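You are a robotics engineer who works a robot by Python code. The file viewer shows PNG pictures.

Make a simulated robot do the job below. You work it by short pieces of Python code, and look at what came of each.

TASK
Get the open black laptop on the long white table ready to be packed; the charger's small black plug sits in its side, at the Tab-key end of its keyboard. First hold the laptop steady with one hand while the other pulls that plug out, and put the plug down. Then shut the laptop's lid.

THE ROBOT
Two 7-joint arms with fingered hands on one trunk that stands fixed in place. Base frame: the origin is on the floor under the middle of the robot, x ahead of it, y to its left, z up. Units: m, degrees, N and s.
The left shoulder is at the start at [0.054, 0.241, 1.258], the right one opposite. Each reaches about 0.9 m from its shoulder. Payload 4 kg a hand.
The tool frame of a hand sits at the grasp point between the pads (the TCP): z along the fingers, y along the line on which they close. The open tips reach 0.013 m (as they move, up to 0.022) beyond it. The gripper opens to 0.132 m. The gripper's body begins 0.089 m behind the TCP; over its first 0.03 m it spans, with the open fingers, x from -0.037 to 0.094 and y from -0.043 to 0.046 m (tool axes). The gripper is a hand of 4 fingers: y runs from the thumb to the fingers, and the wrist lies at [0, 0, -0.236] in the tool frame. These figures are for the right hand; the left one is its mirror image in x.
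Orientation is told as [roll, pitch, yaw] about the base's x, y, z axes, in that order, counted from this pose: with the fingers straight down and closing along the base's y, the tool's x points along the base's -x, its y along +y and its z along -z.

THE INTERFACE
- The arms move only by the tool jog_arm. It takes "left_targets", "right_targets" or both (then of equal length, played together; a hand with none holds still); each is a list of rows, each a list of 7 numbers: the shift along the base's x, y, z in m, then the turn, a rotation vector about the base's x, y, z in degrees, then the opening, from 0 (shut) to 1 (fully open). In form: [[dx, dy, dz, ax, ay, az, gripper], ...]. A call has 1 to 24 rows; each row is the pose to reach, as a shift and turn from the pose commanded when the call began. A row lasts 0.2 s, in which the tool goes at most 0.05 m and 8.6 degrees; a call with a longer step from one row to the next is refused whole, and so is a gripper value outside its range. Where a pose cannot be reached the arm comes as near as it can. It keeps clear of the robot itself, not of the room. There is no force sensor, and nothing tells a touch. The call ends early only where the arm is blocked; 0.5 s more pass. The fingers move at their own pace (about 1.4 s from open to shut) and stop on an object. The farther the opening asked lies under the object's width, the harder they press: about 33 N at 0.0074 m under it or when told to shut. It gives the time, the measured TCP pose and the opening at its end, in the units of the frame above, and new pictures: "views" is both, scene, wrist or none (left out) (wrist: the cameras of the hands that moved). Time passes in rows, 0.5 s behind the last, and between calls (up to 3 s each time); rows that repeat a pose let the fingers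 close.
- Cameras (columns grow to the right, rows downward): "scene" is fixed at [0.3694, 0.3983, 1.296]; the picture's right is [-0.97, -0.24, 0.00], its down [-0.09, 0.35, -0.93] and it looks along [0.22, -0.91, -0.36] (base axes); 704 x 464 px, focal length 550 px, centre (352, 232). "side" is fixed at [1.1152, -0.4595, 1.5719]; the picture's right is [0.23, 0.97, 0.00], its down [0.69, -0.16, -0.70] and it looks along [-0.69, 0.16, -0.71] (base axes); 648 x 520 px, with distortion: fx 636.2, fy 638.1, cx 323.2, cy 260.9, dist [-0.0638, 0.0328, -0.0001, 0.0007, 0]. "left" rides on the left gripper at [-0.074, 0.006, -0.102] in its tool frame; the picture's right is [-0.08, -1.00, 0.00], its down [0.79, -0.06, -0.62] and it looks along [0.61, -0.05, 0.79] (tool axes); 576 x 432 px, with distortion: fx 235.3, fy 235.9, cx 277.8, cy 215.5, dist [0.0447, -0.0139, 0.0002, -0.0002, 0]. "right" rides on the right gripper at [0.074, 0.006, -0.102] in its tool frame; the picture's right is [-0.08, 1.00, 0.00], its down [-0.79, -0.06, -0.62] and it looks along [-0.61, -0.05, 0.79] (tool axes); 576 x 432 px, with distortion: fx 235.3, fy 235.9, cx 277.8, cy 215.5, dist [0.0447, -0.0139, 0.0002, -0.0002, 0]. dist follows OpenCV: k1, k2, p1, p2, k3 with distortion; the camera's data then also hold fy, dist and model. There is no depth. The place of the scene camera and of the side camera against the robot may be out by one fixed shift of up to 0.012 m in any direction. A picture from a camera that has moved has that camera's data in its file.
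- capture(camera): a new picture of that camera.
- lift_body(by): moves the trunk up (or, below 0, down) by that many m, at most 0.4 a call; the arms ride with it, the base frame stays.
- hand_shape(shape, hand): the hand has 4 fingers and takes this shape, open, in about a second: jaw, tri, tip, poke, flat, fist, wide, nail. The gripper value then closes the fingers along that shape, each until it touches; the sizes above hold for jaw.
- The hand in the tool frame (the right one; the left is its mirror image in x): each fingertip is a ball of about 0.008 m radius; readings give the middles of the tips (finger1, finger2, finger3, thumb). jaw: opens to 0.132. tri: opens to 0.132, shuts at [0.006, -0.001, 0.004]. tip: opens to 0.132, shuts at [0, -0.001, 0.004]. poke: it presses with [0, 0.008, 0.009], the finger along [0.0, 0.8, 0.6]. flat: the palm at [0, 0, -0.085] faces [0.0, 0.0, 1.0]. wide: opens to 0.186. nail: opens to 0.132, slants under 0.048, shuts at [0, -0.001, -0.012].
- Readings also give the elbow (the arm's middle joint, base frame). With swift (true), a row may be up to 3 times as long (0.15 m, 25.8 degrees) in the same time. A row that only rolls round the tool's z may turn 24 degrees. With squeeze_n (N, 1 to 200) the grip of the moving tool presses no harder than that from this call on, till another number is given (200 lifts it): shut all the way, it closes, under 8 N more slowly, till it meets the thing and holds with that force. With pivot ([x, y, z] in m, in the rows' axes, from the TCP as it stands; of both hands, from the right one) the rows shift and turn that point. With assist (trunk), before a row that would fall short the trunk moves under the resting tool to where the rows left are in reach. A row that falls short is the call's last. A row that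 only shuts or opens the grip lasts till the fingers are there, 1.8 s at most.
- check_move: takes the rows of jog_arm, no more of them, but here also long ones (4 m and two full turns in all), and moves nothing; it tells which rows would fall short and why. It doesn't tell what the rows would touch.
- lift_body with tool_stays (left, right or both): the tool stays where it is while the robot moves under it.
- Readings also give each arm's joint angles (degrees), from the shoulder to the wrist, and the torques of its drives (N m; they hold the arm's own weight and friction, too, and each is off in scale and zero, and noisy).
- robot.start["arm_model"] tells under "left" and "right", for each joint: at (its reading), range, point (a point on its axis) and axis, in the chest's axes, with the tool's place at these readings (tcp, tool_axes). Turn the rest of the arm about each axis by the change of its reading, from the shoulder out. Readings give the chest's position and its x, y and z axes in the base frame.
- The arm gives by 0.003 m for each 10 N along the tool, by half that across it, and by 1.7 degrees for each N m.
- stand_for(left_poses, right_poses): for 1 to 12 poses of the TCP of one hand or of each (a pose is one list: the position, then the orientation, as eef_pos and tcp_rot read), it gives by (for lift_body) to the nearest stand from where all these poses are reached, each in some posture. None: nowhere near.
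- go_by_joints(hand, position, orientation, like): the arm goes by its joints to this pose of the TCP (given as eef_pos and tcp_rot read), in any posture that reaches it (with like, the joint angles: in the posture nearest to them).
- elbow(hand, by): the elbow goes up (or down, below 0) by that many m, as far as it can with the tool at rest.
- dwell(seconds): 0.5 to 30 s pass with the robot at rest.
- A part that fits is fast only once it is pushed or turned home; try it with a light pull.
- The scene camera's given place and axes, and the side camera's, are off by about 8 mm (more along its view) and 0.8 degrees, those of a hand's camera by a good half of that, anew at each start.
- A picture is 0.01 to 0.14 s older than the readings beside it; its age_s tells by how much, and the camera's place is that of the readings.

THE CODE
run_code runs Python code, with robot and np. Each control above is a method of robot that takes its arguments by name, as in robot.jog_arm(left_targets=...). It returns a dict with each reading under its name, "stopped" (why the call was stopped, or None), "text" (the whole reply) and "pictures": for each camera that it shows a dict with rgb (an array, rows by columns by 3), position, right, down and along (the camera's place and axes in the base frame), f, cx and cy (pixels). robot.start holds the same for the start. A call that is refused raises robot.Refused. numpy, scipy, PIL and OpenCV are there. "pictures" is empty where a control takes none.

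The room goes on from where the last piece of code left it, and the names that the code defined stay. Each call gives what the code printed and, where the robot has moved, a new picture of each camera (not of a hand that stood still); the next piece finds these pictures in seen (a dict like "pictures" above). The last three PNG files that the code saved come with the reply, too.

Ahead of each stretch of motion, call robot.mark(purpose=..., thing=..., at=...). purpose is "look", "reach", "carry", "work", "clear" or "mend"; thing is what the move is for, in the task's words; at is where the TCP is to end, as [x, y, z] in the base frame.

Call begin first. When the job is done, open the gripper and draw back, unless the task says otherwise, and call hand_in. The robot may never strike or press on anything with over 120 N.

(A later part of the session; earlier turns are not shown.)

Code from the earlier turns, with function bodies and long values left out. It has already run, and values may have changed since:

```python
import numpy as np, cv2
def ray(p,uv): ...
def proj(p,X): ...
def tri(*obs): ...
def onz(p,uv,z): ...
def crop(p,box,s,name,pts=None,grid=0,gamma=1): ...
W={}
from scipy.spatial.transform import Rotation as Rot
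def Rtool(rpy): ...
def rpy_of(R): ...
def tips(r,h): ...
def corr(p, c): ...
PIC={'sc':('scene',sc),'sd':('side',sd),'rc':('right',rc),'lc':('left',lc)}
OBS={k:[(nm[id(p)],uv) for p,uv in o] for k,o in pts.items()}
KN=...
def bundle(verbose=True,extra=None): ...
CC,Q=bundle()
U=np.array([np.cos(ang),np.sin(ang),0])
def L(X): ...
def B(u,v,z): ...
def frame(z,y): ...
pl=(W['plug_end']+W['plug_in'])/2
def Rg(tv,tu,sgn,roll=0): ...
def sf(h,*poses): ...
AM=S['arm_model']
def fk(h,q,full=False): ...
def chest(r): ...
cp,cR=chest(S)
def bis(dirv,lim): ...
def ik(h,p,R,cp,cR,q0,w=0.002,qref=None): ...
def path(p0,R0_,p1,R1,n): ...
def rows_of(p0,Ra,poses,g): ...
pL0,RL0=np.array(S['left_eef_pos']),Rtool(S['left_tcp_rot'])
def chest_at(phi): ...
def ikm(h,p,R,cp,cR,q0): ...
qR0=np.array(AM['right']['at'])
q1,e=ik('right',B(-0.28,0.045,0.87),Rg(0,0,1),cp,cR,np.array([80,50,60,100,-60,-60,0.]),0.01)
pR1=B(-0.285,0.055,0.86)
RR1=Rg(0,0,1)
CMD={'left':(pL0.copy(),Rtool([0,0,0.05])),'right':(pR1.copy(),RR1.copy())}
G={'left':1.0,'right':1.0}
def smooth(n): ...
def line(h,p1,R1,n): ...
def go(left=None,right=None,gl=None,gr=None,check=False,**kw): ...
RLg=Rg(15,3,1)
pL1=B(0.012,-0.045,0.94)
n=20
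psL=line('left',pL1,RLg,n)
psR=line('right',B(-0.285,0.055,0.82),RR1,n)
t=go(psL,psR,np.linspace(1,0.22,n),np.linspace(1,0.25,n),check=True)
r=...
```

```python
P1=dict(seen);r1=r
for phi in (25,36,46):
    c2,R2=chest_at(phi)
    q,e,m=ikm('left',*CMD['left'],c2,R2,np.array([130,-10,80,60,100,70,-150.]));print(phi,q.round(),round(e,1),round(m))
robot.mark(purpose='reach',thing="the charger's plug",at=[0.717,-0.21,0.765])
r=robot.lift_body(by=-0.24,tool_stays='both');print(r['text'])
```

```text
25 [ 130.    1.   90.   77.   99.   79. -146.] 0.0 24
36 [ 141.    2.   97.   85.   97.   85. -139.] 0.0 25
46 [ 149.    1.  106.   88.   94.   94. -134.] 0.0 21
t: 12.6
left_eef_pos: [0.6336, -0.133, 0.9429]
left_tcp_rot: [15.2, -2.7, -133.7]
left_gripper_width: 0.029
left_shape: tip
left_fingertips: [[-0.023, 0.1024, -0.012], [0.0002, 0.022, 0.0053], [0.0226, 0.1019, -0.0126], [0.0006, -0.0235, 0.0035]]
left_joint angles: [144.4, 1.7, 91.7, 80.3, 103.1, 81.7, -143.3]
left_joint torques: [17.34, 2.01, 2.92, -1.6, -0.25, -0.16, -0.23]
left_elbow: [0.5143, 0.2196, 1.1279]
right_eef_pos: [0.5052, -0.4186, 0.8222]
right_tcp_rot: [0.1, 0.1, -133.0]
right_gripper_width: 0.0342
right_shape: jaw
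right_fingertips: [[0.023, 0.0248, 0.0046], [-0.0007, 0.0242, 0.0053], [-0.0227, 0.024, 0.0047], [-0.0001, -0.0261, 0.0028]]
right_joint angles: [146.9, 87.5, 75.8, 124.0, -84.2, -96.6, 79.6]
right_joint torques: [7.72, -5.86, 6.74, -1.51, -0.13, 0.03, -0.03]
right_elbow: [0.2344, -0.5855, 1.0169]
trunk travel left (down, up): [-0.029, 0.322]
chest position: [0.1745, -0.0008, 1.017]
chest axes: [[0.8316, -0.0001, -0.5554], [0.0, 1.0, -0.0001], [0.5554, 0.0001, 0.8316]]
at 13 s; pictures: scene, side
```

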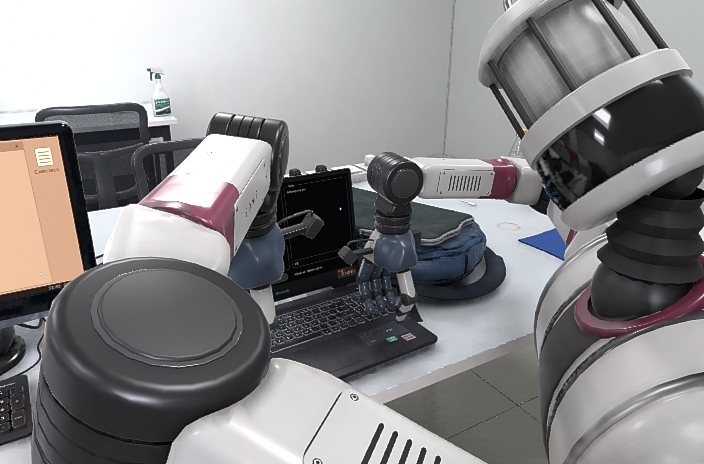

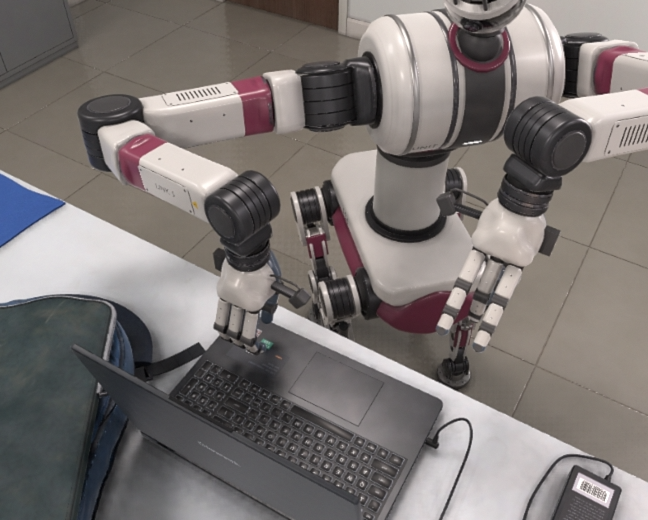

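```python
r2=r
P2={'left':robot.capture(camera='left')['pictures']['left'],'right':robot.capture(camera='right')['pictures']['right']}
c2,R2=chest(r2)
for tv in (8,12,15,18,22):
    R=Rg(tv,3,1)
    for du in (0,0.035):
        q,e,m=ikm('left',pl+du*U-0.004*R[:,2],R,c2,R2,np.array(r2['left_joint angles']));print(tv,du,q.round(),round(e,1),round(m))
l2=corr(P2['left'],CC['left']);rr2=corr(P2['right'],CC['right'])
keys=list(W)
crop(l2,(60,0,300,180),5,'a.png',pts=proj(l2,[W[k] for k in keys]),grid=20,gamma=.7)
crop(l2,(200,90,260,150),16,'b.png',pts=proj(l2,[W[k] for k in keys]),grid=10,gamma=.7)
crop(rr2,(170,0,400,260),4,'c.png',pts=proj(rr2,[W[k] for k in keys]),grid=20,gamma=.7)
```

```text
8 0 [ 123.  -23.   90.   34.   91.   80. -167.] 8.8 0
8 0.035 [ 123.  -23.   91.   28.   90.   81. -172.] 6.7 0
12 0 [ 123.  -21.   90.   38.   89.   77. -164.] 0.0 2
12 0.035 [ 123.  -19.   90.   36.   90.   77. -169.] 0.1 3
15 0 [ 123.  -17.   89.   46.   88.   74. -160.] 0.0 6
15 0.035 [ 123.  -15.   89.   44.   89.   74. -164.] 0.0 8
18 0 [ 123.  -14.   88.   52.   87.   70. -156.] 0.0 9
18 0.035 [ 123.  -12.   88.   51.   88.   70. -161.] 0.0 11
22 0 [ 123.  -11.   87.   59.   83.   66. -152.] 0.0 12
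22 0.035 [ 124.   -8.   86.   58.   86.   65. -156.] 0.0 15
at 13 s; pictures: a.png, b.png, c.png
```

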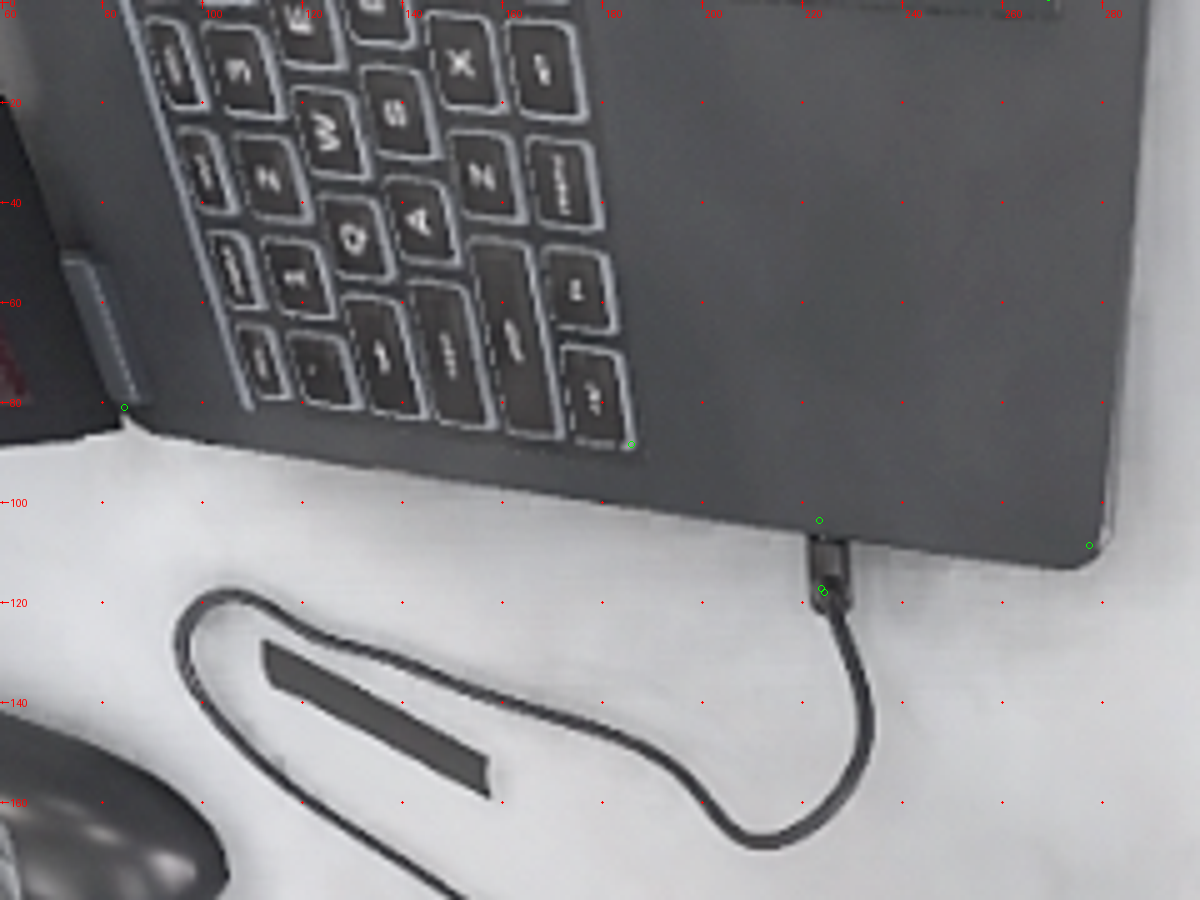

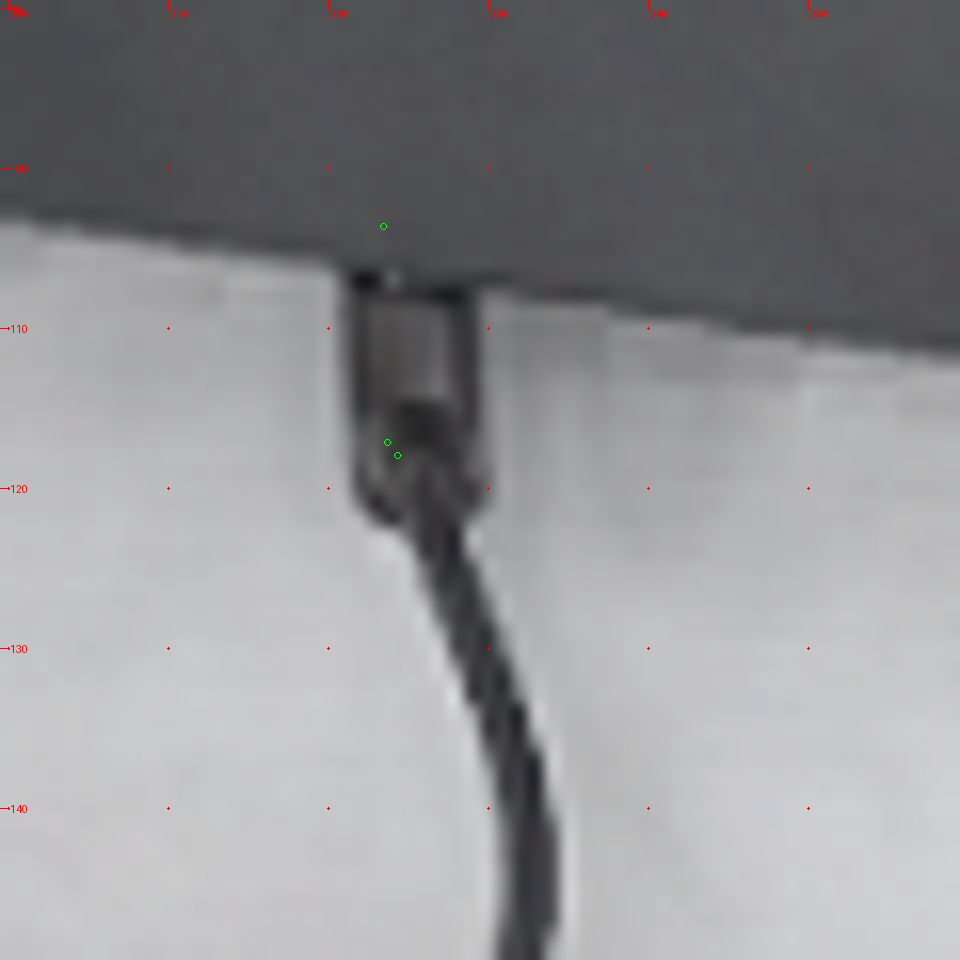

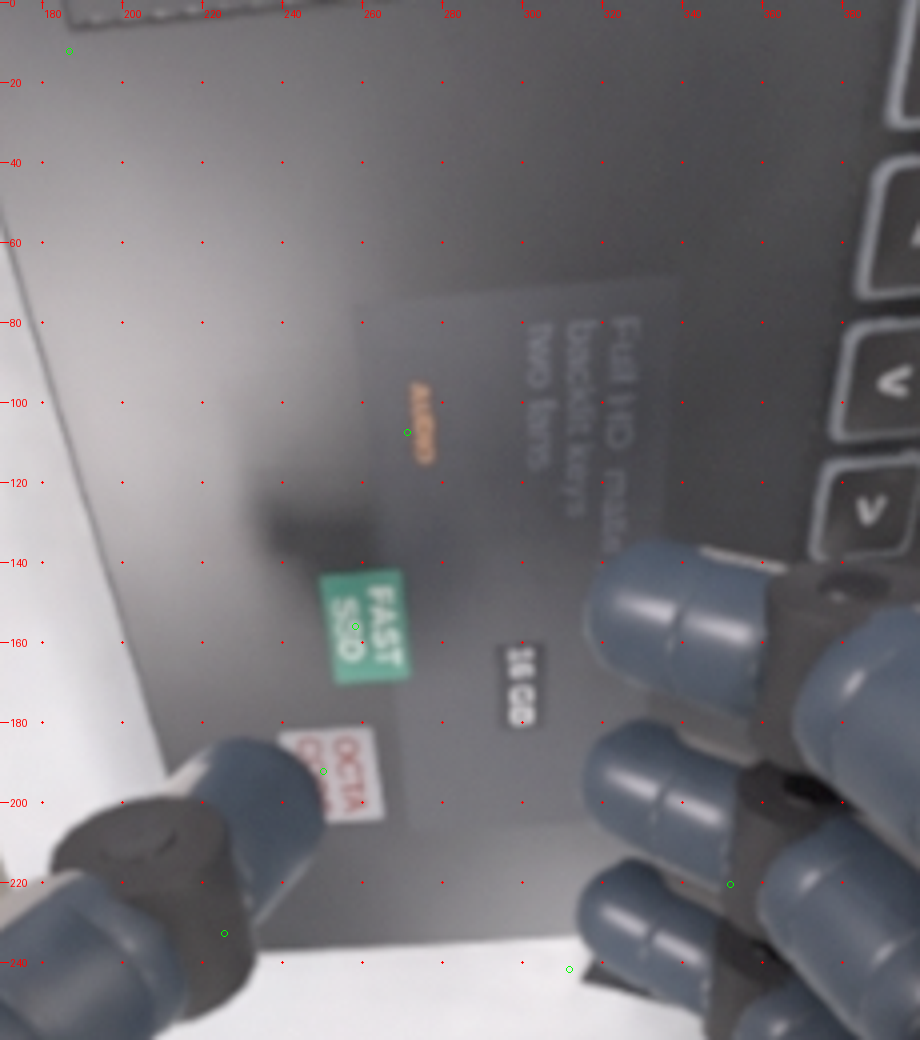

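```python
PIC['l2']=('left',P2['left']);PIC['r2']=('right',P2['right'])
for k,uv in dict(kb_FL=(186.3,89.3),FL=(279.3,111.5),tp_FL=(271,3),hingeL=(84.5,82.5),plug_end=(225.7,120.3)).items(): OBS[k].append(('l2',uv))
for k,uv in dict(green=(260.7,156),pink=(252.5,193),orange=(275,105),tp_FR=(187,6.5)).items(): OBS[k].append(('r2',uv))
OBS['tapeA']=[('sc',(158,348)),('rc',(321.5,285.5)),('l2',(112.5,131.7))]
OBS['tapeB']=[('sc',(154,372)),('rc',(343,278.7)),('l2',(157,155.3))]
CC,Q=bundle()
for k in W: print(k,np.round(L(W[k]),4))
l2=Q['l2']
print('left edge',[L(onz(l2,uv,0.7705)).round(4) for uv in [(100,88),(160,98),(218,106),(232,108),(270,113)]])
print('plug sides',[L(onz(l2,uv,0.7645)).round(4) for uv in [(221,110),(229.6,110),(221.5,119),(230,120)]])
```

```text
scene [  1.3   3.5 -16.7] [-0.26 -0.34 -0.19]
side [-7.4 -1.5  3.4] [-0.05  0.53  0.06]
right [-2.7  1.1  2.4] [-0.26  0.12  0.04]
left [-0.8  1.1 -2.5] [-0.17  0.17  0.38]
green [ 0.4973 -0.4056  0.7699] [0.7 0.7 1.4] [(0.1, -0.1), (-0.4, -0.1), (0.2, -0.0), (0.1, 0.1), (-0.0, -0.2)]
pink [ 0.4701 -0.4202  0.7702] [0.7 0.7 1.4] [(0.0, -0.0), (-0.2, 0.0), (-0.1, 0.2), (0.1, 0.3), (-0.1, -0.2)]
orange [ 0.5275 -0.3913  0.7699] [0.6 0.7 1.4] [(0.0, 0.2), (0.0, 0.3), (0.3, 0.2), (0.2, -0.4), (-0.2, 0.3)]
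tp_FL [ 0.6104 -0.2465  0.7705] [0.8 0.9 1.5] [(0.1, 0.2), (0.6, 0.0), (-0.2, -0.3)]
tp_FR [ 0.5311 -0.3315  0.7703] [0.7 0.7 1.3] [(0.2, -0.0), (0.3, -0.2), (-0.1, 0.0), (0.2, -0.0)]
tp_BL [ 0.6727 -0.3038  0.7729] [1.  1.1 1.6] [(0.2, -0.1), (0.1, 0.1)]
kb_FL [ 0.7358 -0.2547  0.7722] [1.  1.  1.6] [(-0.0, 0.1), (-0.9, -0.1), (-0.0, 0.7), (0.3, 0.5)]
kb_FR [ 0.5069 -0.5003  0.7713] [0.9 1.  1.6] [(0.3, -0.7), (0.8, 0.9), (-0.6, 0.4), (-0.2, 0.7)]
FL [ 0.6603 -0.1723  0.7697] [1.2 1.2 2. ] [(0.3, 0.2), (1.0, 0.1), (0.4, -0.1), (-0.6, -0.6)]
FR [ 0.4205 -0.4308  0.7679] [1.2 1.5 2.1] [(0.3, 0.1), (-0.2, 0.1), (0.0, 0.6), (-0.2, 0.1)]
lidTL [ 0.8775 -0.3736  1.0121] [1.6 1.8 1.9] [(-1.2, -0.1), (-0.4, -0.4), (-0.0, -0.6)]
lidTR [ 0.6342 -0.6318  1.0093] [2.1 1.8 2.3] [(-0.3, 0.3), (-0.1, -0.2)]
plug_end [ 0.7236 -0.2041  0.765 ] [1.1 1.1 1.8] [(-0.6, 0.3), (-0.1, -0.4), (-0.2, -0.3)]
plug_in [ 0.7127 -0.2163  0.7651] [1.3 1.4 2. ] [(0.0, -0.0), (0.0, 0.0)]
cord0 [ 0.7134 -0.2033  0.7834] [1.5 1.5 2.1] [(-0.2, 0.7), (-0.8, -0.2), (0.5, 1.1)]
hingeL [ 0.8458 -0.3454  0.773 ] [3.2 2.6 3.5] [(0.2, -0.1), (-0.5, 0.7), (0.3, 0.0)]
hingeR [ 0.6034 -0.5999  0.7751] [3.  4.  3.9] [(-0.2, -0.3), (0.0, -0.4)]
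strap [ 0.4559 -0.5095  0.752 ] [0.9 1.  1.6] [(0.0, 0.1), (0.1, -0.2), (0.0, -0.5), (0.3, -0.4)]
tapeA [ 0.8926 -0.2993  0.7549] [2.1 1.6 2.5] [(-0.1, -0.1), (0.1, -0.2), (-0.0, -0.1)]
tapeB [ 0.8595 -0.2352  0.7555] [1.8 1.4 2.3] [(-0.1, -0.2), (0.3, -0.7), (-0.2, 0.0)]
cost 24.76383267764539
green [-0.2808  0.0397  0.7699]
pink [-0.3099  0.0297  0.7702]
orange [-0.2497  0.052   0.7699]
tp_FL [-0.0872  0.0139  0.7705]
tp_FR [-0.2035  0.0139  0.7703]
tp_BL [-0.0867  0.0985  0.7729]
kb_FL [-0.0077  0.1112  0.7722]
kb_FR [-0.3435  0.1113  0.7713]
FL [ 1.100e-03 -2.000e-04  7.697e-01]
FR [-3.516e-01  7.000e-04  7.679e-01]
lidTL [0.002  0.2959 1.0121]
lidTR [-0.3527  0.2941  1.0093]
plug_end [0.021  0.0678 0.765 ]
plug_in [0.0046 0.0681 0.7651]
cord0 [0.0146 0.0597 0.7834]
hingeL [0.001  0.2535 0.773 ]
hingeR [-0.3504  0.2498  0.7751]
strap [-0.385   0.0803  0.752 ]
tapeA [0.0666 0.2563 0.7549]
tapeB [0.0909 0.1884 0.7555]
left edge [array([0.0052, 0.2355, 0.7705]), array([0.006 , 0.1506, 0.7705]), array([0.005 , 0.0738, 0.7705]), array([0.0049, 0.0561, 0.7705]), array([0.0044, 0.0097, 0.7705])]
plug sides [array([0.0104, 0.0732, 0.7645]), array([0.0089, 0.062 , 0.7645]), array([0.0207, 0.0734, 0.7645]), array([0.0203, 0.0621, 0.7645])]
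at 13 s; pictures: none, as the robot has not moved
```

```python
for h in('left','right'): CMD[h]=(np.array(r2[h+'_eef_pos']),Rtool(r2[h+'_tcp_rot']))
PG=B(0.0155,0.0677,0.766)
for tv,tu in ((8,0),(10,0),(12,0),(12,-3),(13,2),(15,0)):
    R=Rg(tv,tu,1);g=PG-0.004*R[:,2]
    ps=line('left',g-0.05*R[:,2],R,8)+[(g,R),(g+0.035*U,R)]
    print(tv,tu,end=' ');t=go(ps,None,check=True)
```

```text
8 0 left hand would fall short: row 6, 7, 8, 9, 10 (row 6: the arm would meet the robot's body; short by 0.015 m and 1.0 degrees; no clear posture reaches the last pose from here; it does with the tool turned by [-10.0, -11.0, 0.0] degrees about the base axes; with assist the robot looks for a place from which the rows are in reach)
left fingertips at the last pose, as now bent (base frame): [[0.801, -0.268, 0.793], [0.76, -0.199, 0.765], [0.832, -0.234, 0.793], [0.727, -0.168, 0.76]]
10 0 left hand would fall short: row 6, 7, 8, 9, 10 (row 6: the arm would meet the robot's body; short by 0.004 m and 0.0 degrees; no clear posture reaches the last pose from here; it does with the tool turned by [-10.0, -11.0, 0.0] degrees about the base axes; with assist the robot looks for a place from which the rows are in reach)
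left fingertips at the last pose, as now bent (base frame): [[0.8, -0.267, 0.797], [0.76, -0.199, 0.766], [0.832, -0.234, 0.796], [0.727, -0.168, 0.759]]
12 0 left hand would fall short: row 7, 8, 9, 10 (row 7: the arm would meet the robot's body; short by 0.014 m and 0.0 degrees; no clear posture reaches the last pose from here; it does with the tool turned by [0.0, -15.0, 2.0] degrees about the base axes; with assist the robot looks for a place from which the rows are in reach)
left fingertips at the last pose, as now bent (base frame): [[0.799, -0.267, 0.8], [0.76, -0.199, 0.767], [0.831, -0.233, 0.8], [0.727, -0.168, 0.758]]
12 -3 left hand would fall short: row 7, 8, 9, 10 (row 7: the arm would meet the robot's body; short by 0.02 m and 1.0 degrees; no clear posture reaches the last pose from here; it does with the tool turned by [-10.0, -11.0, -1.0] degrees about the base axes; with assist the robot looks for a place from which the rows are in reach)
left fingertips at the last pose, as now bent (base frame): [[0.799, -0.267, 0.799], [0.76, -0.199, 0.767], [0.83, -0.233, 0.801], [0.727, -0.168, 0.758]]
13 2 left hand would fall short: row 8, 9, 10 (row 8: the arm would meet the robot's body; short by 0.015 m and 0.0 degrees; no clear posture reaches the last pose from here; it does with the tool turned by [0.0, -15.0, 3.0] degrees about the base axes; with assist the robot looks for a place from which the rows are in reach)
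left fingertips at the last pose, as now bent (base frame): [[0.799, -0.266, 0.802], [0.76, -0.199, 0.767], [0.831, -0.232, 0.801], [0.727, -0.168, 0.758]]
15 0 left hand would fall short: row 8, 9, 10 (row 8: the arm would meet the robot's body; short by 0.006 m and 0.0 degrees; no clear posture reaches the last pose from here; it does with the tool turned by [0.0, -15.0, 3.0] degrees about the base axes; with assist the robot looks for a place from which the rows are in reach)
left fingertips at the last pose, as now bent (base frame): [[0.798, -0.265, 0.805], [0.76, -0.199, 0.768], [0.829, -0.232, 0.805], [0.727, -0.168, 0.757]]
at 13 s; pictures: scene, side
```

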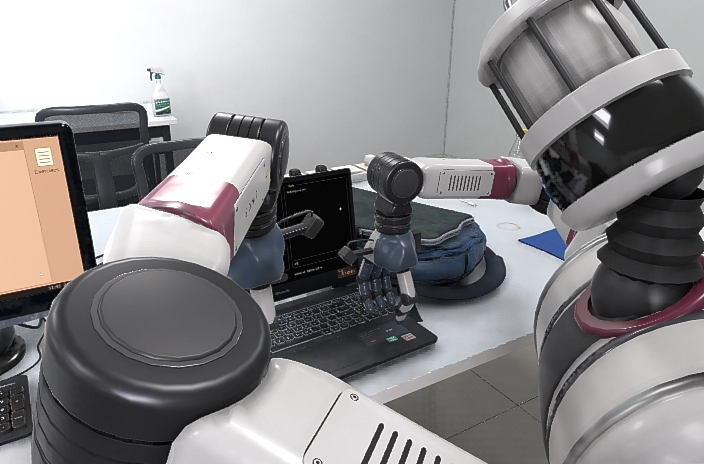

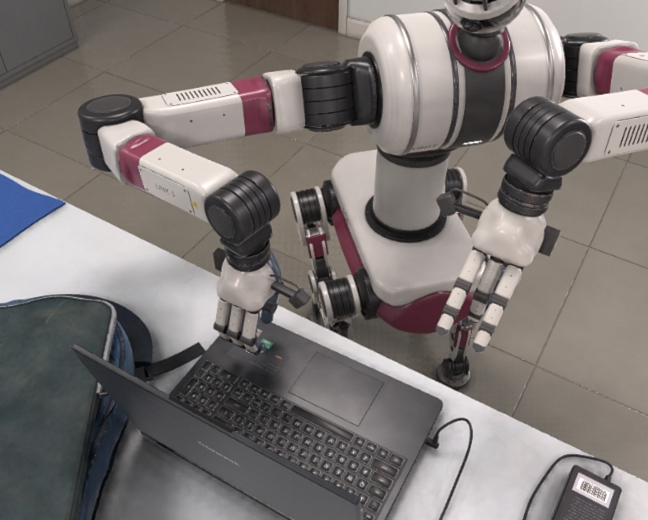

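```python
import io,contextlib
def chk(left=None,right=None):
    with contextlib.redirect_stdout(io.StringIO()): t=go(left,right,check=True)
    return t
qL=np.array(r2['left_joint angles'])
c3=np.array([0.0385+ (c2[0]-0.0385)/np.sin(np.radians(33.74))*np.sin(np.radians(39.5)),0,c2[2]-0.029]);R3=Rot.from_euler('y',39.5,degrees=True).as_matrix();print(c3)
for tv in (10,13,15,17,19,21):
  for tu in (3,7,12):
    R=Rg(tv,tu,1);g=PG-0.004*R[:,2]
    ps=line('left',g-0.05*R[:,2],R,8)+[(g,R),(g+0.035*U,R)]
    t=chk(ps)
    q,e,m=ikm('left',g,R,c2,R2,qL);q3,e3,m3=ikm('left',g,R,c3,R3,qL)
    print(tv,tu,q.round(),q3.round()[[1,3,6]],t[:105].split('\n')[0])
```

```text
[0.19424852 0.         0.988     ]
10 3 [ 123.  -23.   90.   33.   90.   79. -167.] [ -20.   41. -162.] left hand would fall short: row 7, 8, 9, 10 (row 7: the arm would meet the robot's body; short by 0.019 m
10 7 [ 123.  -23.   90.   30.   94.   79. -171.] [ -19.   40. -164.] left hand would fall short: row 7, 8, 9, 10 (row 7: the arm would meet the robot's body; short by 0.013 m
10 12 [ 120.  -21.   98.   32.   90.   80. -172.] [ -18.   39. -168.] left hand would fall short: row 7, 8, 9, 10 (row 7: the arm would meet the robot's body; short by 0.009 m
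13 3 [ 123.  -19.   89.   41.   89.   76. -163.] [ -17.   49. -158.] left hand would fall short: row 8, 9, 10 (row 8: the arm would meet the robot's body; short by 0.013 m an
13 7 [ 122.  -19.   91.   39.   91.   76. -166.] [ -16.   48. -161.] left hand would fall short: row 8, 9, 10 (row 8: the arm would meet the robot's body; short by 0.007 m an
13 12 [ 121.  -18.   95.   37.   93.   76. -171.] [ -15.   46. -164.] left hand would fall short: row 9, 10 (row 9: the arm would meet the robot's body; short by 0.051 m and 0
15 3 [ 123.  -17.   89.   46.   88.   74. -160.] [ -15.   53. -156.] left hand would fall short: row 9, 10 (row 9: the arm would meet the robot's body; short by 0.048 m and 0
15 7 [ 122.  -16.   91.   45.   91.   73. -164.] [ -14.   52. -158.] left hand would fall short: row 9, 10 (row 9: the arm would meet the robot's body; short by 0.029 m and 0
15 12 [ 121.  -15.   94.   43.   93.   74. -168.] [ -12.   51. -162.] left hand would fall short: row 9, 10 (row 9: the arm would meet the robot's body; short by 0.016 m and 0
17 3 [ 124.  -15.   88.   50.   87.   72. -158.] [ -13.   56. -153.] left hand would fall short: row 9 (row 9: the arm would meet the robot's body; short by 0.017 m and 0.0 d
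17 7 [ 122.  -14.   90.   49.   90.   71. -161.] [ -12.   56. -156.] every row is in reach
17 12 [ 121.  -13.   93.   47.   92.   71. -166.] [ -10.   54. -161.] every row is in reach
19 3 [ 124.  -13.   87.   54.   86.   69. -156.] [ -11.   60. -151.] every row is in reach
19 7 [ 123.  -12.   89.   53.   89.   69. -159.] [ -10.   59. -155.] every row is in reach
19 12 [ 121.  -11.   92.   51.   91.   69. -164.] [  -9.   58. -159.] every row is in reach
21 3 [ 124.  -11.   87.   57.   85.   67. -153.] [ -10.   63. -149.] every row is in reach
21 7 [ 123.  -10.   88.   56.   88.   66. -157.] [  -8.   62. -153.] every row is in reach
21 12 [ 121.   -9.   91.   55.   91.   66. -162.] [  -7.   61. -157.] every row is in reach
at 13 s; pictures: scene, side
```

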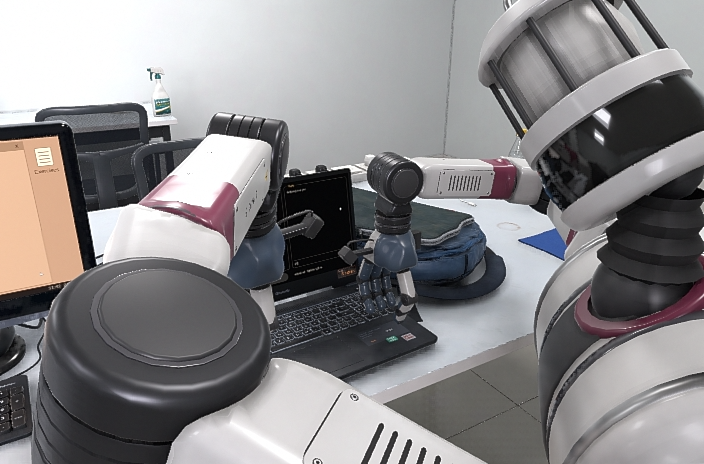

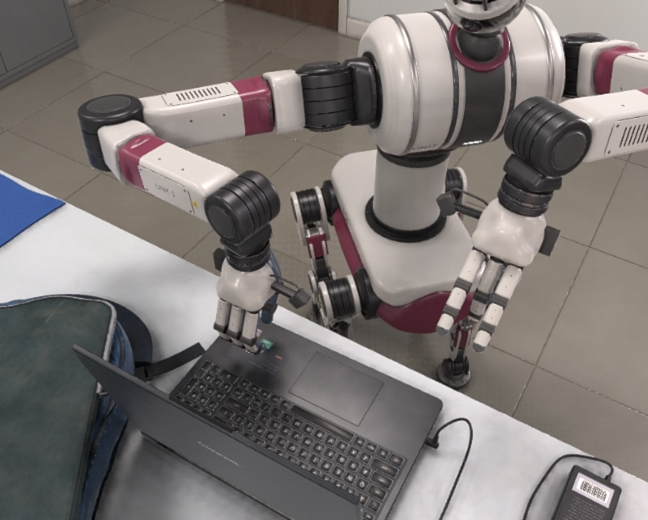

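```python
RG=Rg(17.5,8,1);g=PG-0.004*RG[:,2]
n=10
psL=line('left',g-0.05*RG[:,2],RG,n)
psR=line('right',B(-0.285,0.053,0.7785),RR1,n)
t=chk(psL+[(g,RG),(g+0.035*U,RG)],psR+psR[-1:]*2);print(t)
if t.startswith('every row'):
    robot.mark(purpose='reach',thing="the laptop (to hold it steady) and the charger's plug",at=[float(x) for x in g])
    r=go(psL,psR,np.linspace(0.22,0.165,n),None)
    P3=dict(seen)
```

```text
every row is in reach
left fingertips at the last pose, as now bent (base frame): [[0.797, -0.261, 0.812], [0.76, -0.199, 0.769], [0.83, -0.23, 0.806], [0.728, -0.168, 0.756]]
right fingertips at the last pose, as now bent (base frame): [[0.538, -0.419, 0.771], [0.522, -0.435, 0.771], [0.506, -0.452, 0.771], [0.485, -0.401, 0.773]]
t: 15.7
left_eef_pos: [0.7157, -0.1932, 0.8159]
left_tcp_rot: [17.6, -7.6, -135.4]
left_gripper_width: 0.0226
left_shape: tip
left_fingertips: [[-0.0236, 0.1032, -0.0135], [0.0007, 0.0189, 0.0055], [0.0226, 0.1019, -0.0126], [0.0001, -0.0216, 0.0035]]
left_joint angles: [129.0, -10.3, 87.0, 53.8, 98.0, 70.9, -160.5]
left_joint torques: [20.36, 1.1, 2.72, 0.43, -0.1, -0.29, -0.16]
left_elbow: [0.5197, 0.1497, 1.034]
right_eef_pos: [0.5036, -0.4176, 0.7821]
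right_tcp_rot: [0.4, 0.2, -132.9]
right_gripper_width: 0.0305
right_shape: jaw
right_fingertips: [[0.023, 0.0214, 0.0035], [0.0004, 0.0221, 0.0044], [-0.0234, 0.0217, 0.0037], [0.0008, -0.0206, 0.002]]
right_joint angles: [143.4, 88.2, 72.0, 125.2, -88.9, -90.8, 79.8]
right_joint torques: [4.0, -3.54, 2.88, -1.08, -0.29, 0.21, 0.0]
right_elbow: [0.2322, -0.5834, 1.0121]
left joints allow a turn about the tool's z of: [10.0, -340.0]
right joints allow a turn about the tool's z of: [90.0, -250.0]
trunk travel left (down, up): [-0.029, 0.322]
chest position: [0.1737, 0.0009, 1.0179]
chest axes: [[0.8318, -0.0005, -0.5551], [0.0, 1.0, -0.0009], [0.5551, 0.0007, 0.8318]]
left cmd [0.023  0.0516 0.817 ] meas [0.0236 0.0546 0.8159] rot err [0.1 0.  0. ]
right cmd [-0.285   0.053   0.7785] meas [-0.2852  0.0525  0.7821] rot err [-0.1 -0.4  0.1]
at 16 s; pictures: scene, right, left, side
```

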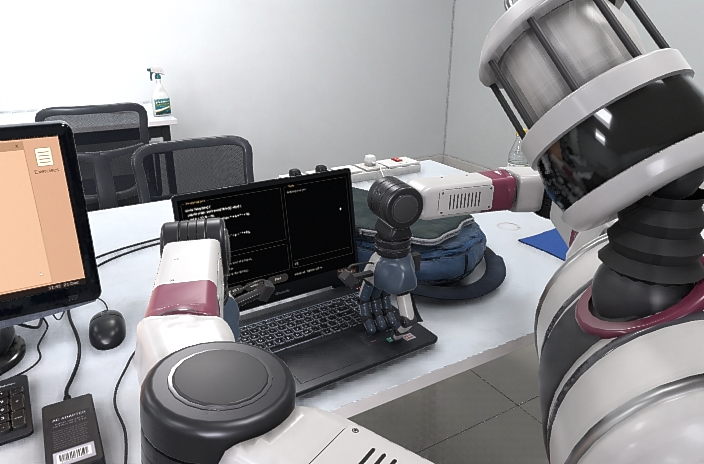

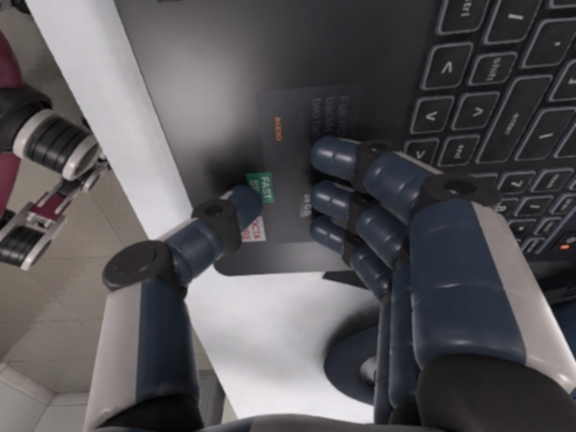

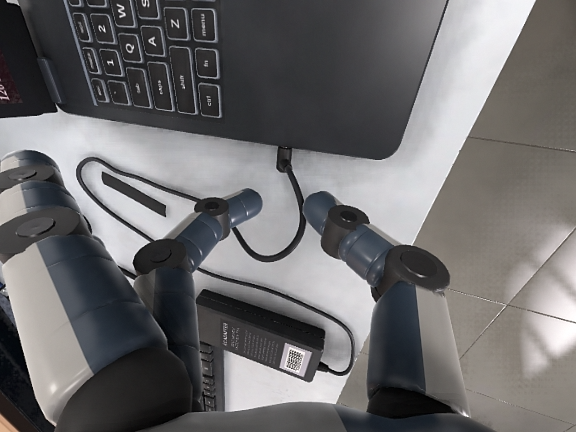

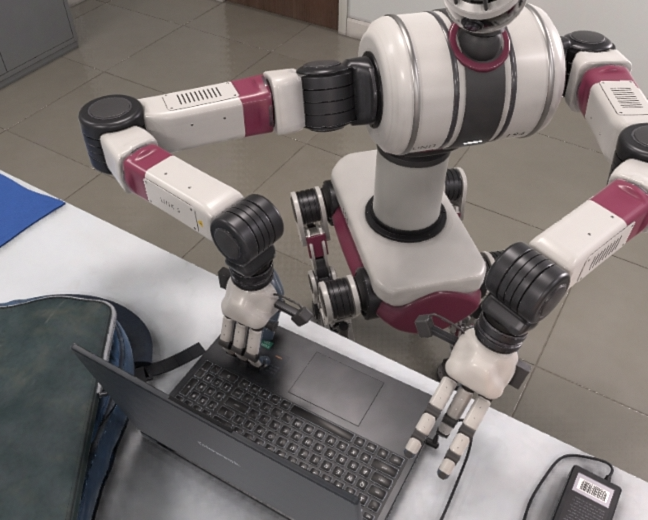

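```python
r3=r
l3=corr(P3['left'],CC['left'])
T3=tips(r3,'left');print([L(t).round(4) for t in T3])
print(proj(l3,T3))
crop(l3,(220,125,350,245),8,'a.png',pts=np.vstack([proj(l3,[W[k] for k in W]),proj(l3,T3),proj(l3,PG)]),grid=10,gamma=.7)
crop(l3,(40,60,420,230),3,'b.png',pts=np.vstack([proj(l3,[W[k] for k in W]),proj(l3,T3)]),grid=20,gamma=.7)
crop(P3['side'],(390,380,510,490),8,'c.png',pts=proj(Q['sd'],np.vstack([T3,PG])),grid=10,gamma=.7)
```

```text
[array([0.0021, 0.148 , 0.8627]), array([0.0235, 0.0742, 0.8163]), array([0.0477, 0.149 , 0.8554]), array([0.0232, 0.035 , 0.8061])]
[[ 94.90795451 108.60163808]
 [199.63393688 132.30470041]
 [117.32406643 154.48977367]
 [237.57168369 135.1142299 ]]
at 16 s; pictures: a.png, b.png, c.png
```

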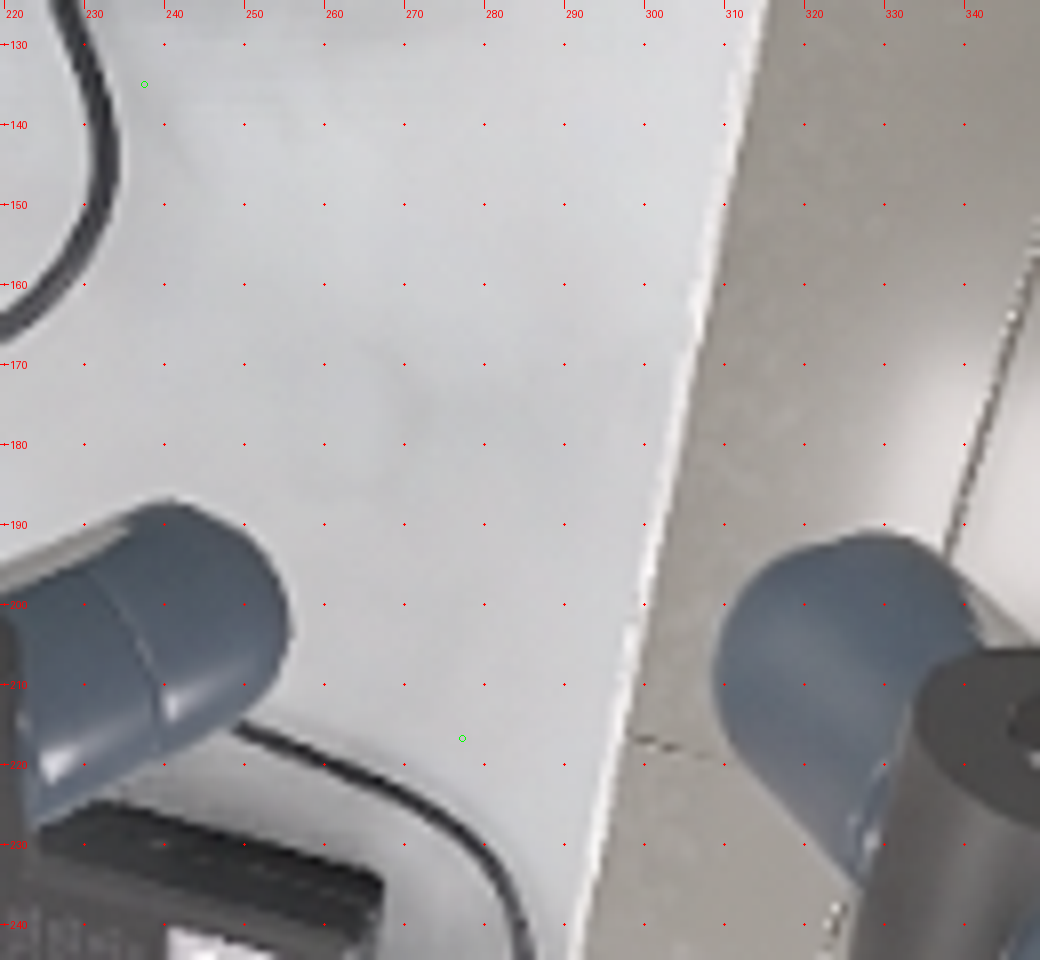

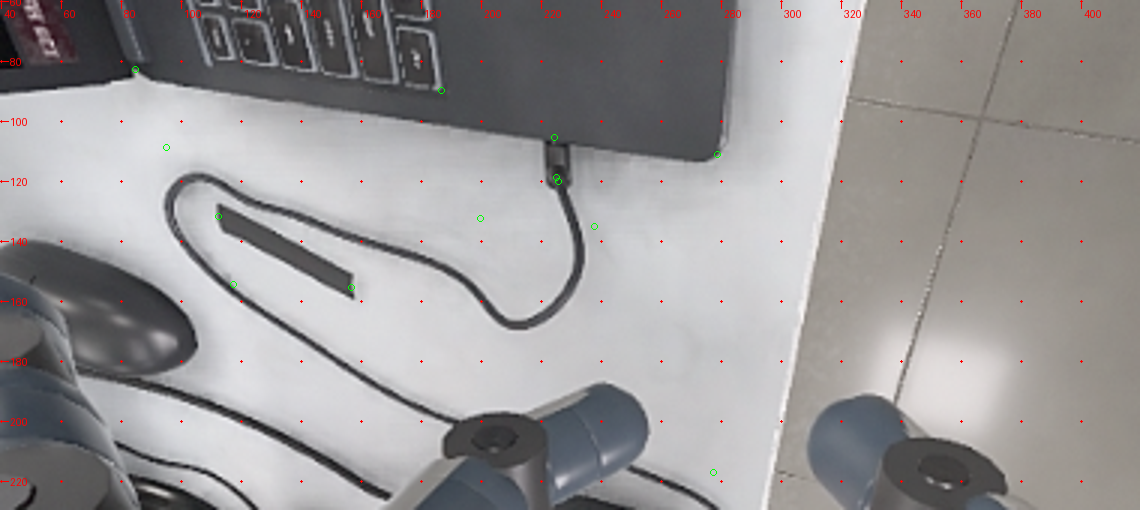

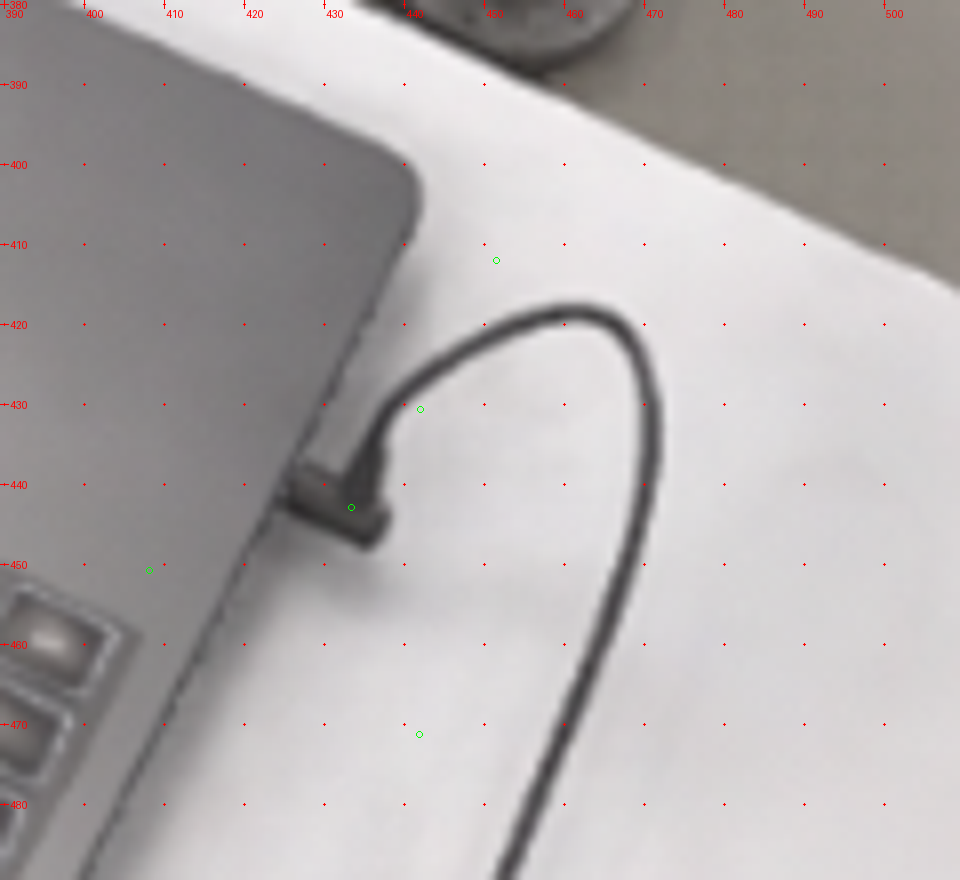

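```python
P3=dict(seen)
l3=corr(P3['left'],CC['left'])
print(proj(l3,T3))
crop(l3,(220,125,350,245),8,'a.png',pts=np.vstack([proj(l3,[W[k] for k in W]),proj(l3,T3),proj(l3,PG)]),grid=10,gamma=.7)
crop(l3,(40,60,420,230),3,'b.png',pts=np.vstack([proj(l3,[W[k] for k in W]),proj(l3,T3)]),grid=20,gamma=.7)
crop(P3['side'],(390,380,510,490),8,'c.png',pts=proj(Q['sd'],np.vstack([T3,PG])),grid=10,gamma=.7)
```

```text
[[ 28.87014713 158.06964912]
 [247.28498237 195.85148102]
 [ 84.13707607 240.36397456]
 [320.0018037  201.20744001]]
at 16 s; pictures: a.png, b.png, c.png
```

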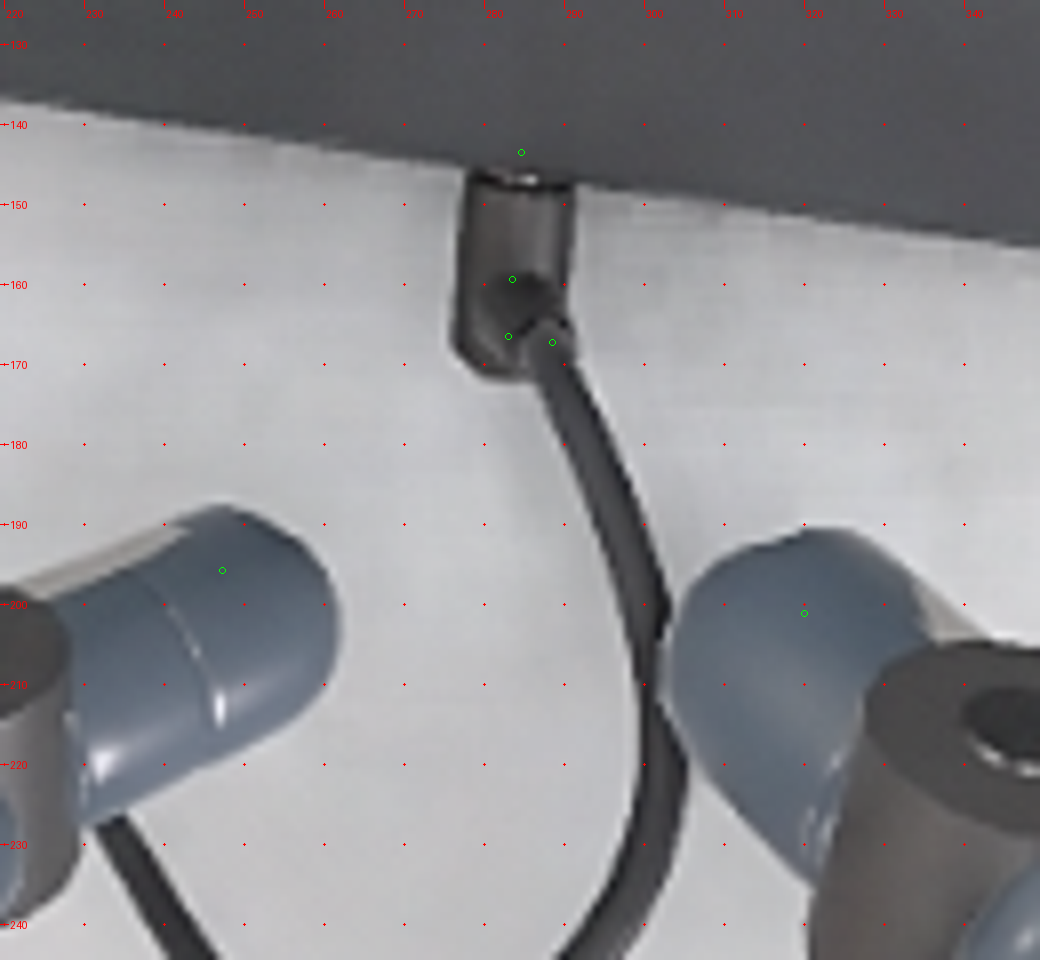

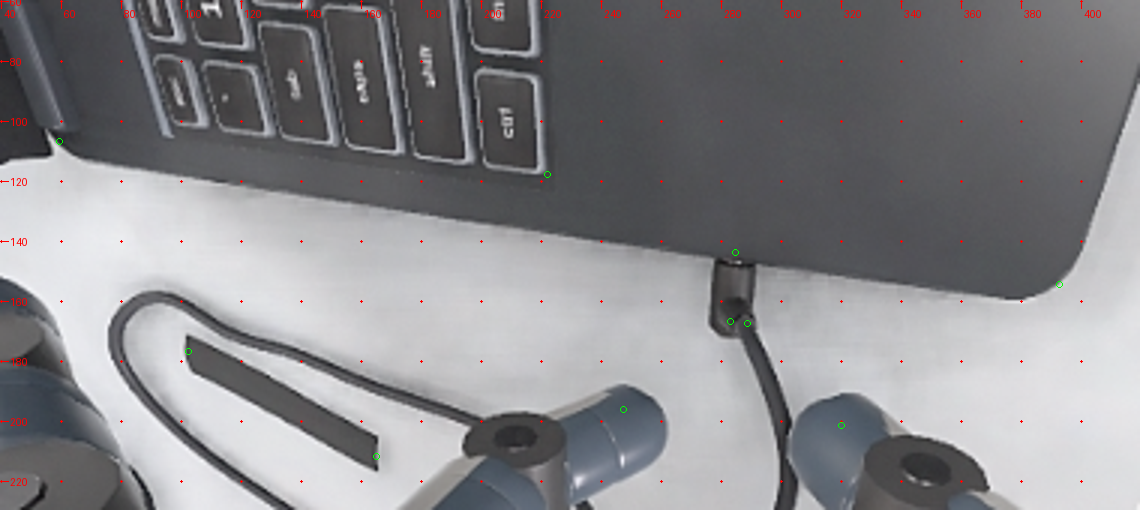

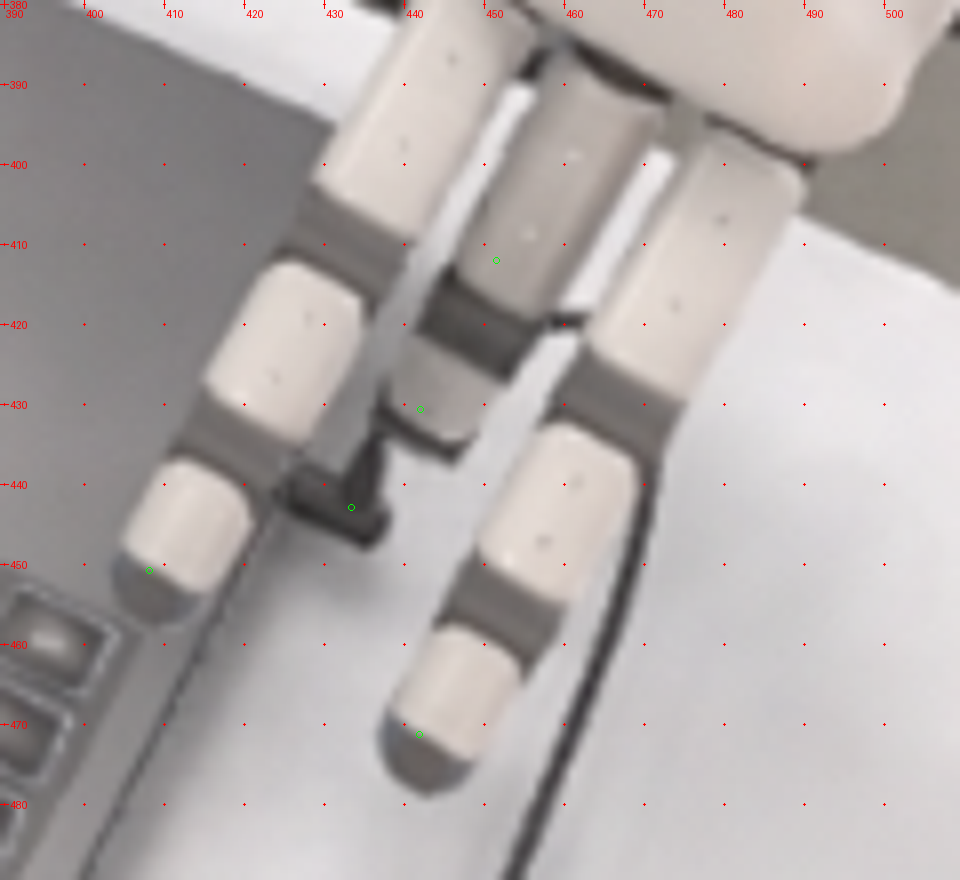

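```python
PIC['l3']=('left',P3['left'])
for k,uv in dict(kb_FL=(221,117.5),plug_end=(282.8,168.5),cord0=(288.7,168),tapeA=(102.3,177),tapeB=(165.3,210.3)).items(): OBS[k].append(('l3',uv))
def tp(r,h,t): return np.array(r[h+'_eef_pos'])+Rtool(r[h+'_tcp_rot'])@np.array(t)
KN0=list(KN)
KN=KN0+[('l3',tp(r3,'left',[0,0.0185,0.0048]),(247.6,203)),('l3',tp(r3,'left',[0,-0.021,0.0035]),(317.7,207.3)),
        ('l2',tp(r2,'left',[0,0.0222,0.0048]),(241.2,202.5)),('l2',tp(r2,'left',[0,-0.024,0.0035]),(323,207.7)),
        ('sd',tp(r3,'left',[-0.023,0.1025,-0.0128]),(409.2,451.5)),('sd',tp(r3,'left',[0.023,0.1025,-0.0128]),(443,472.5))]
CC,Q=bundle()
for k in W: print(k,np.round(L(W[k]),4))
l3=Q['l3']
print([ (proj(Q[n],X)[0]-uv).round(1) for n,X,uv in KN[-6:]])
zt=W['kb_FL'][2]-0.001;zp=W['plug_end'][2]
print('left edge',[L(onz(l3,uv,zt)).round(4) for uv in [(220,136.7),(270,144.5),(300,148.3),(349,155)]])
print('plug sides',[L(onz(l3,uv,zp)).round(4) for uv in [(277.5,149),(291.5,149),(275.7,166),(290,166)]])
```

```text
scene [  0.6   3.1 -14.6] [-0.3  -0.24 -0.27]
side [-9.2 -1.3  4.2] [-0.01  0.61  0.17]
right [-2.9  2.4  3.4] [-0.04  0.05  0.16]
left [-0.5 -1.9 -2.9] [-0.41  0.09  0.61]
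green [ 0.4964 -0.406   0.7699] [0.6 0.6 1.1] [(0.0, -0.1), (-0.3, 0.0), (0.3, -0.1), (0.2, 0.2), (-0.0, -0.1)]
pink [ 0.4693 -0.4204  0.7702] [0.6 0.7 1.1] [(-0.1, 0.0), (-0.1, 0.1), (-0.0, 0.1), (0.2, 0.4), (-0.1, -0.1)]
orange [ 0.5266 -0.3918  0.7699] [0.5 0.6 1.1] [(-0.1, 0.2), (0.1, 0.4), (0.4, 0.2), (0.3, -0.3), (-0.2, 0.3)]
tp_FL [ 0.6092 -0.2473  0.7702] [0.6 0.6 1.2] [(0.2, 0.4), (0.5, -0.1), (-0.4, -0.2)]
tp_FR [ 0.5303 -0.332   0.7703] [0.5 0.6 1.1] [(0.0, -0.0), (0.3, -0.2), (-0.0, 0.2), (0.1, -0.0)]
tp_BL [ 0.6716 -0.3047  0.7725] [0.9 0.9 1.3] [(0.1, -0.1), (0.1, 0.1)]
kb_FL [ 0.7346 -0.2566  0.7715] [0.6 0.5 1. ] [(0.2, -0.1), (-1.6, -0.0), (-0.1, 0.7), (-0.3, 0.2), (0.5, 0.6)]
kb_FR [ 0.5057 -0.5007  0.7713] [0.7 0.9 1.2] [(0.3, -0.7), (0.9, 0.9), (-0.6, 0.3), (-0.1, 0.7)]
FL [ 0.6593 -0.1735  0.7692] [1.  1.  1.7] [(0.3, 0.3), (0.7, -0.0), (0.6, -0.2), (-0.7, -0.5)]
FR [ 0.4196 -0.431   0.7682] [1.2 1.4 2. ] [(0.3, 0.1), (-0.1, 0.1), (0.1, 0.5), (-0.1, 0.2)]
lidTL [ 0.8762 -0.3748  1.0107] [1.4 1.3 1.6] [(-1.1, 0.0), (-0.5, -0.3), (0.2, -0.4)]
lidTR [ 0.6328 -0.6323  1.0089] [2.  1.6 2.2] [(-0.1, 0.1), (-0.0, -0.0)]
plug_end [ 0.7229 -0.2051  0.7647] [0.7 0.6 1.4] [(-0.9, 0.2), (-0.1, -0.4), (-0.4, 0.3), (0.2, -0.5)]
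plug_in [ 0.7117 -0.2173  0.7646] [1.2 1.2 1.6] [(-0.1, 0.0), (-0.1, -0.0)]
cord0 [ 0.7123 -0.2046  0.7827] [0.9 0.7 1.6] [(-0.1, 0.7), (-1.2, -0.2), (0.7, 0.9), (-0.0, 0.2)]
hingeL [ 0.8444 -0.3471  0.7715] [3.1 2.4 3.1] [(0.3, 0.0), (-0.5, 0.6), (0.2, 0.2)]
hingeR [ 0.602  -0.6003  0.7747] [2.9 4.  3.8] [(-0.2, -0.3), (0.0, -0.4)]
strap [ 0.4547 -0.5097  0.7521] [0.7 0.9 1.3] [(0.1, 0.1), (0.2, -0.2), (0.1, -0.6), (0.4, -0.4)]
tapeA [ 0.8916 -0.3015  0.7537] [1.9 1.  1.7] [(-0.1, -0.3), (0.0, -0.0), (-0.3, -0.1), (0.3, 0.0)]
tapeB [ 0.8589 -0.2378  0.7533] [1.5 0.7 1.6] [(-0.0, 0.1), (-0.1, -0.8), (-0.3, -0.5), (-0.0, 0.6)]
cost 41.196083157609664
green [-0.2816  0.0393  0.7699]
pink [-0.3107  0.0293  0.7702]
orange [-0.2506  0.0517  0.7699]
tp_FL [-0.0886  0.0135  0.7702]
tp_FR [-0.2044  0.0136  0.7703]
tp_BL [-0.088   0.0983  0.7725]
kb_FL [-0.0099  0.1116  0.7715]
kb_FR [-0.3445  0.1107  0.7713]
FL [-5.000e-04 -1.000e-04  7.692e-01]
FR [-3.523e-01  2.000e-04  7.682e-01]
lidTL [2.0000e-04 2.9580e-01 1.0107e+00]
lidTR [-0.3541  0.2934  1.0089]
plug_end [0.0197 0.0679 0.7647]
plug_in [0.0032 0.068  0.7646]
cord0 [0.0129 0.0598 0.7827]
hingeL [-0.0012  0.2537  0.7715]
hingeR [-0.3517  0.2491  0.7747]
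strap [-0.3859  0.0795  0.7521]
tapeA [0.0644 0.2571 0.7537]
tapeB [0.0886 0.1897 0.7533]
[array([ 0.2, -2.7]), array([ 1. , -1.9]), array([-1.3,  1. ]), array([-0.6,  1.5]), array([ 0.5, -0.1]), array([ 0.3, -0.5])]
left edge [array([0.0027, 0.1141, 0.7705]), array([0.0029, 0.0769, 0.7705]), array([0.0026, 0.0562, 0.7705]), array([0.0025, 0.0247, 0.7705])]
plug sides [array([0.0068, 0.073 , 0.7647]), array([0.0054, 0.063 , 0.7647]), array([0.0191, 0.0735, 0.7647]), array([0.0174, 0.0629, 0.7647])]
at 16 s; pictures: none, as the robot has not moved
```

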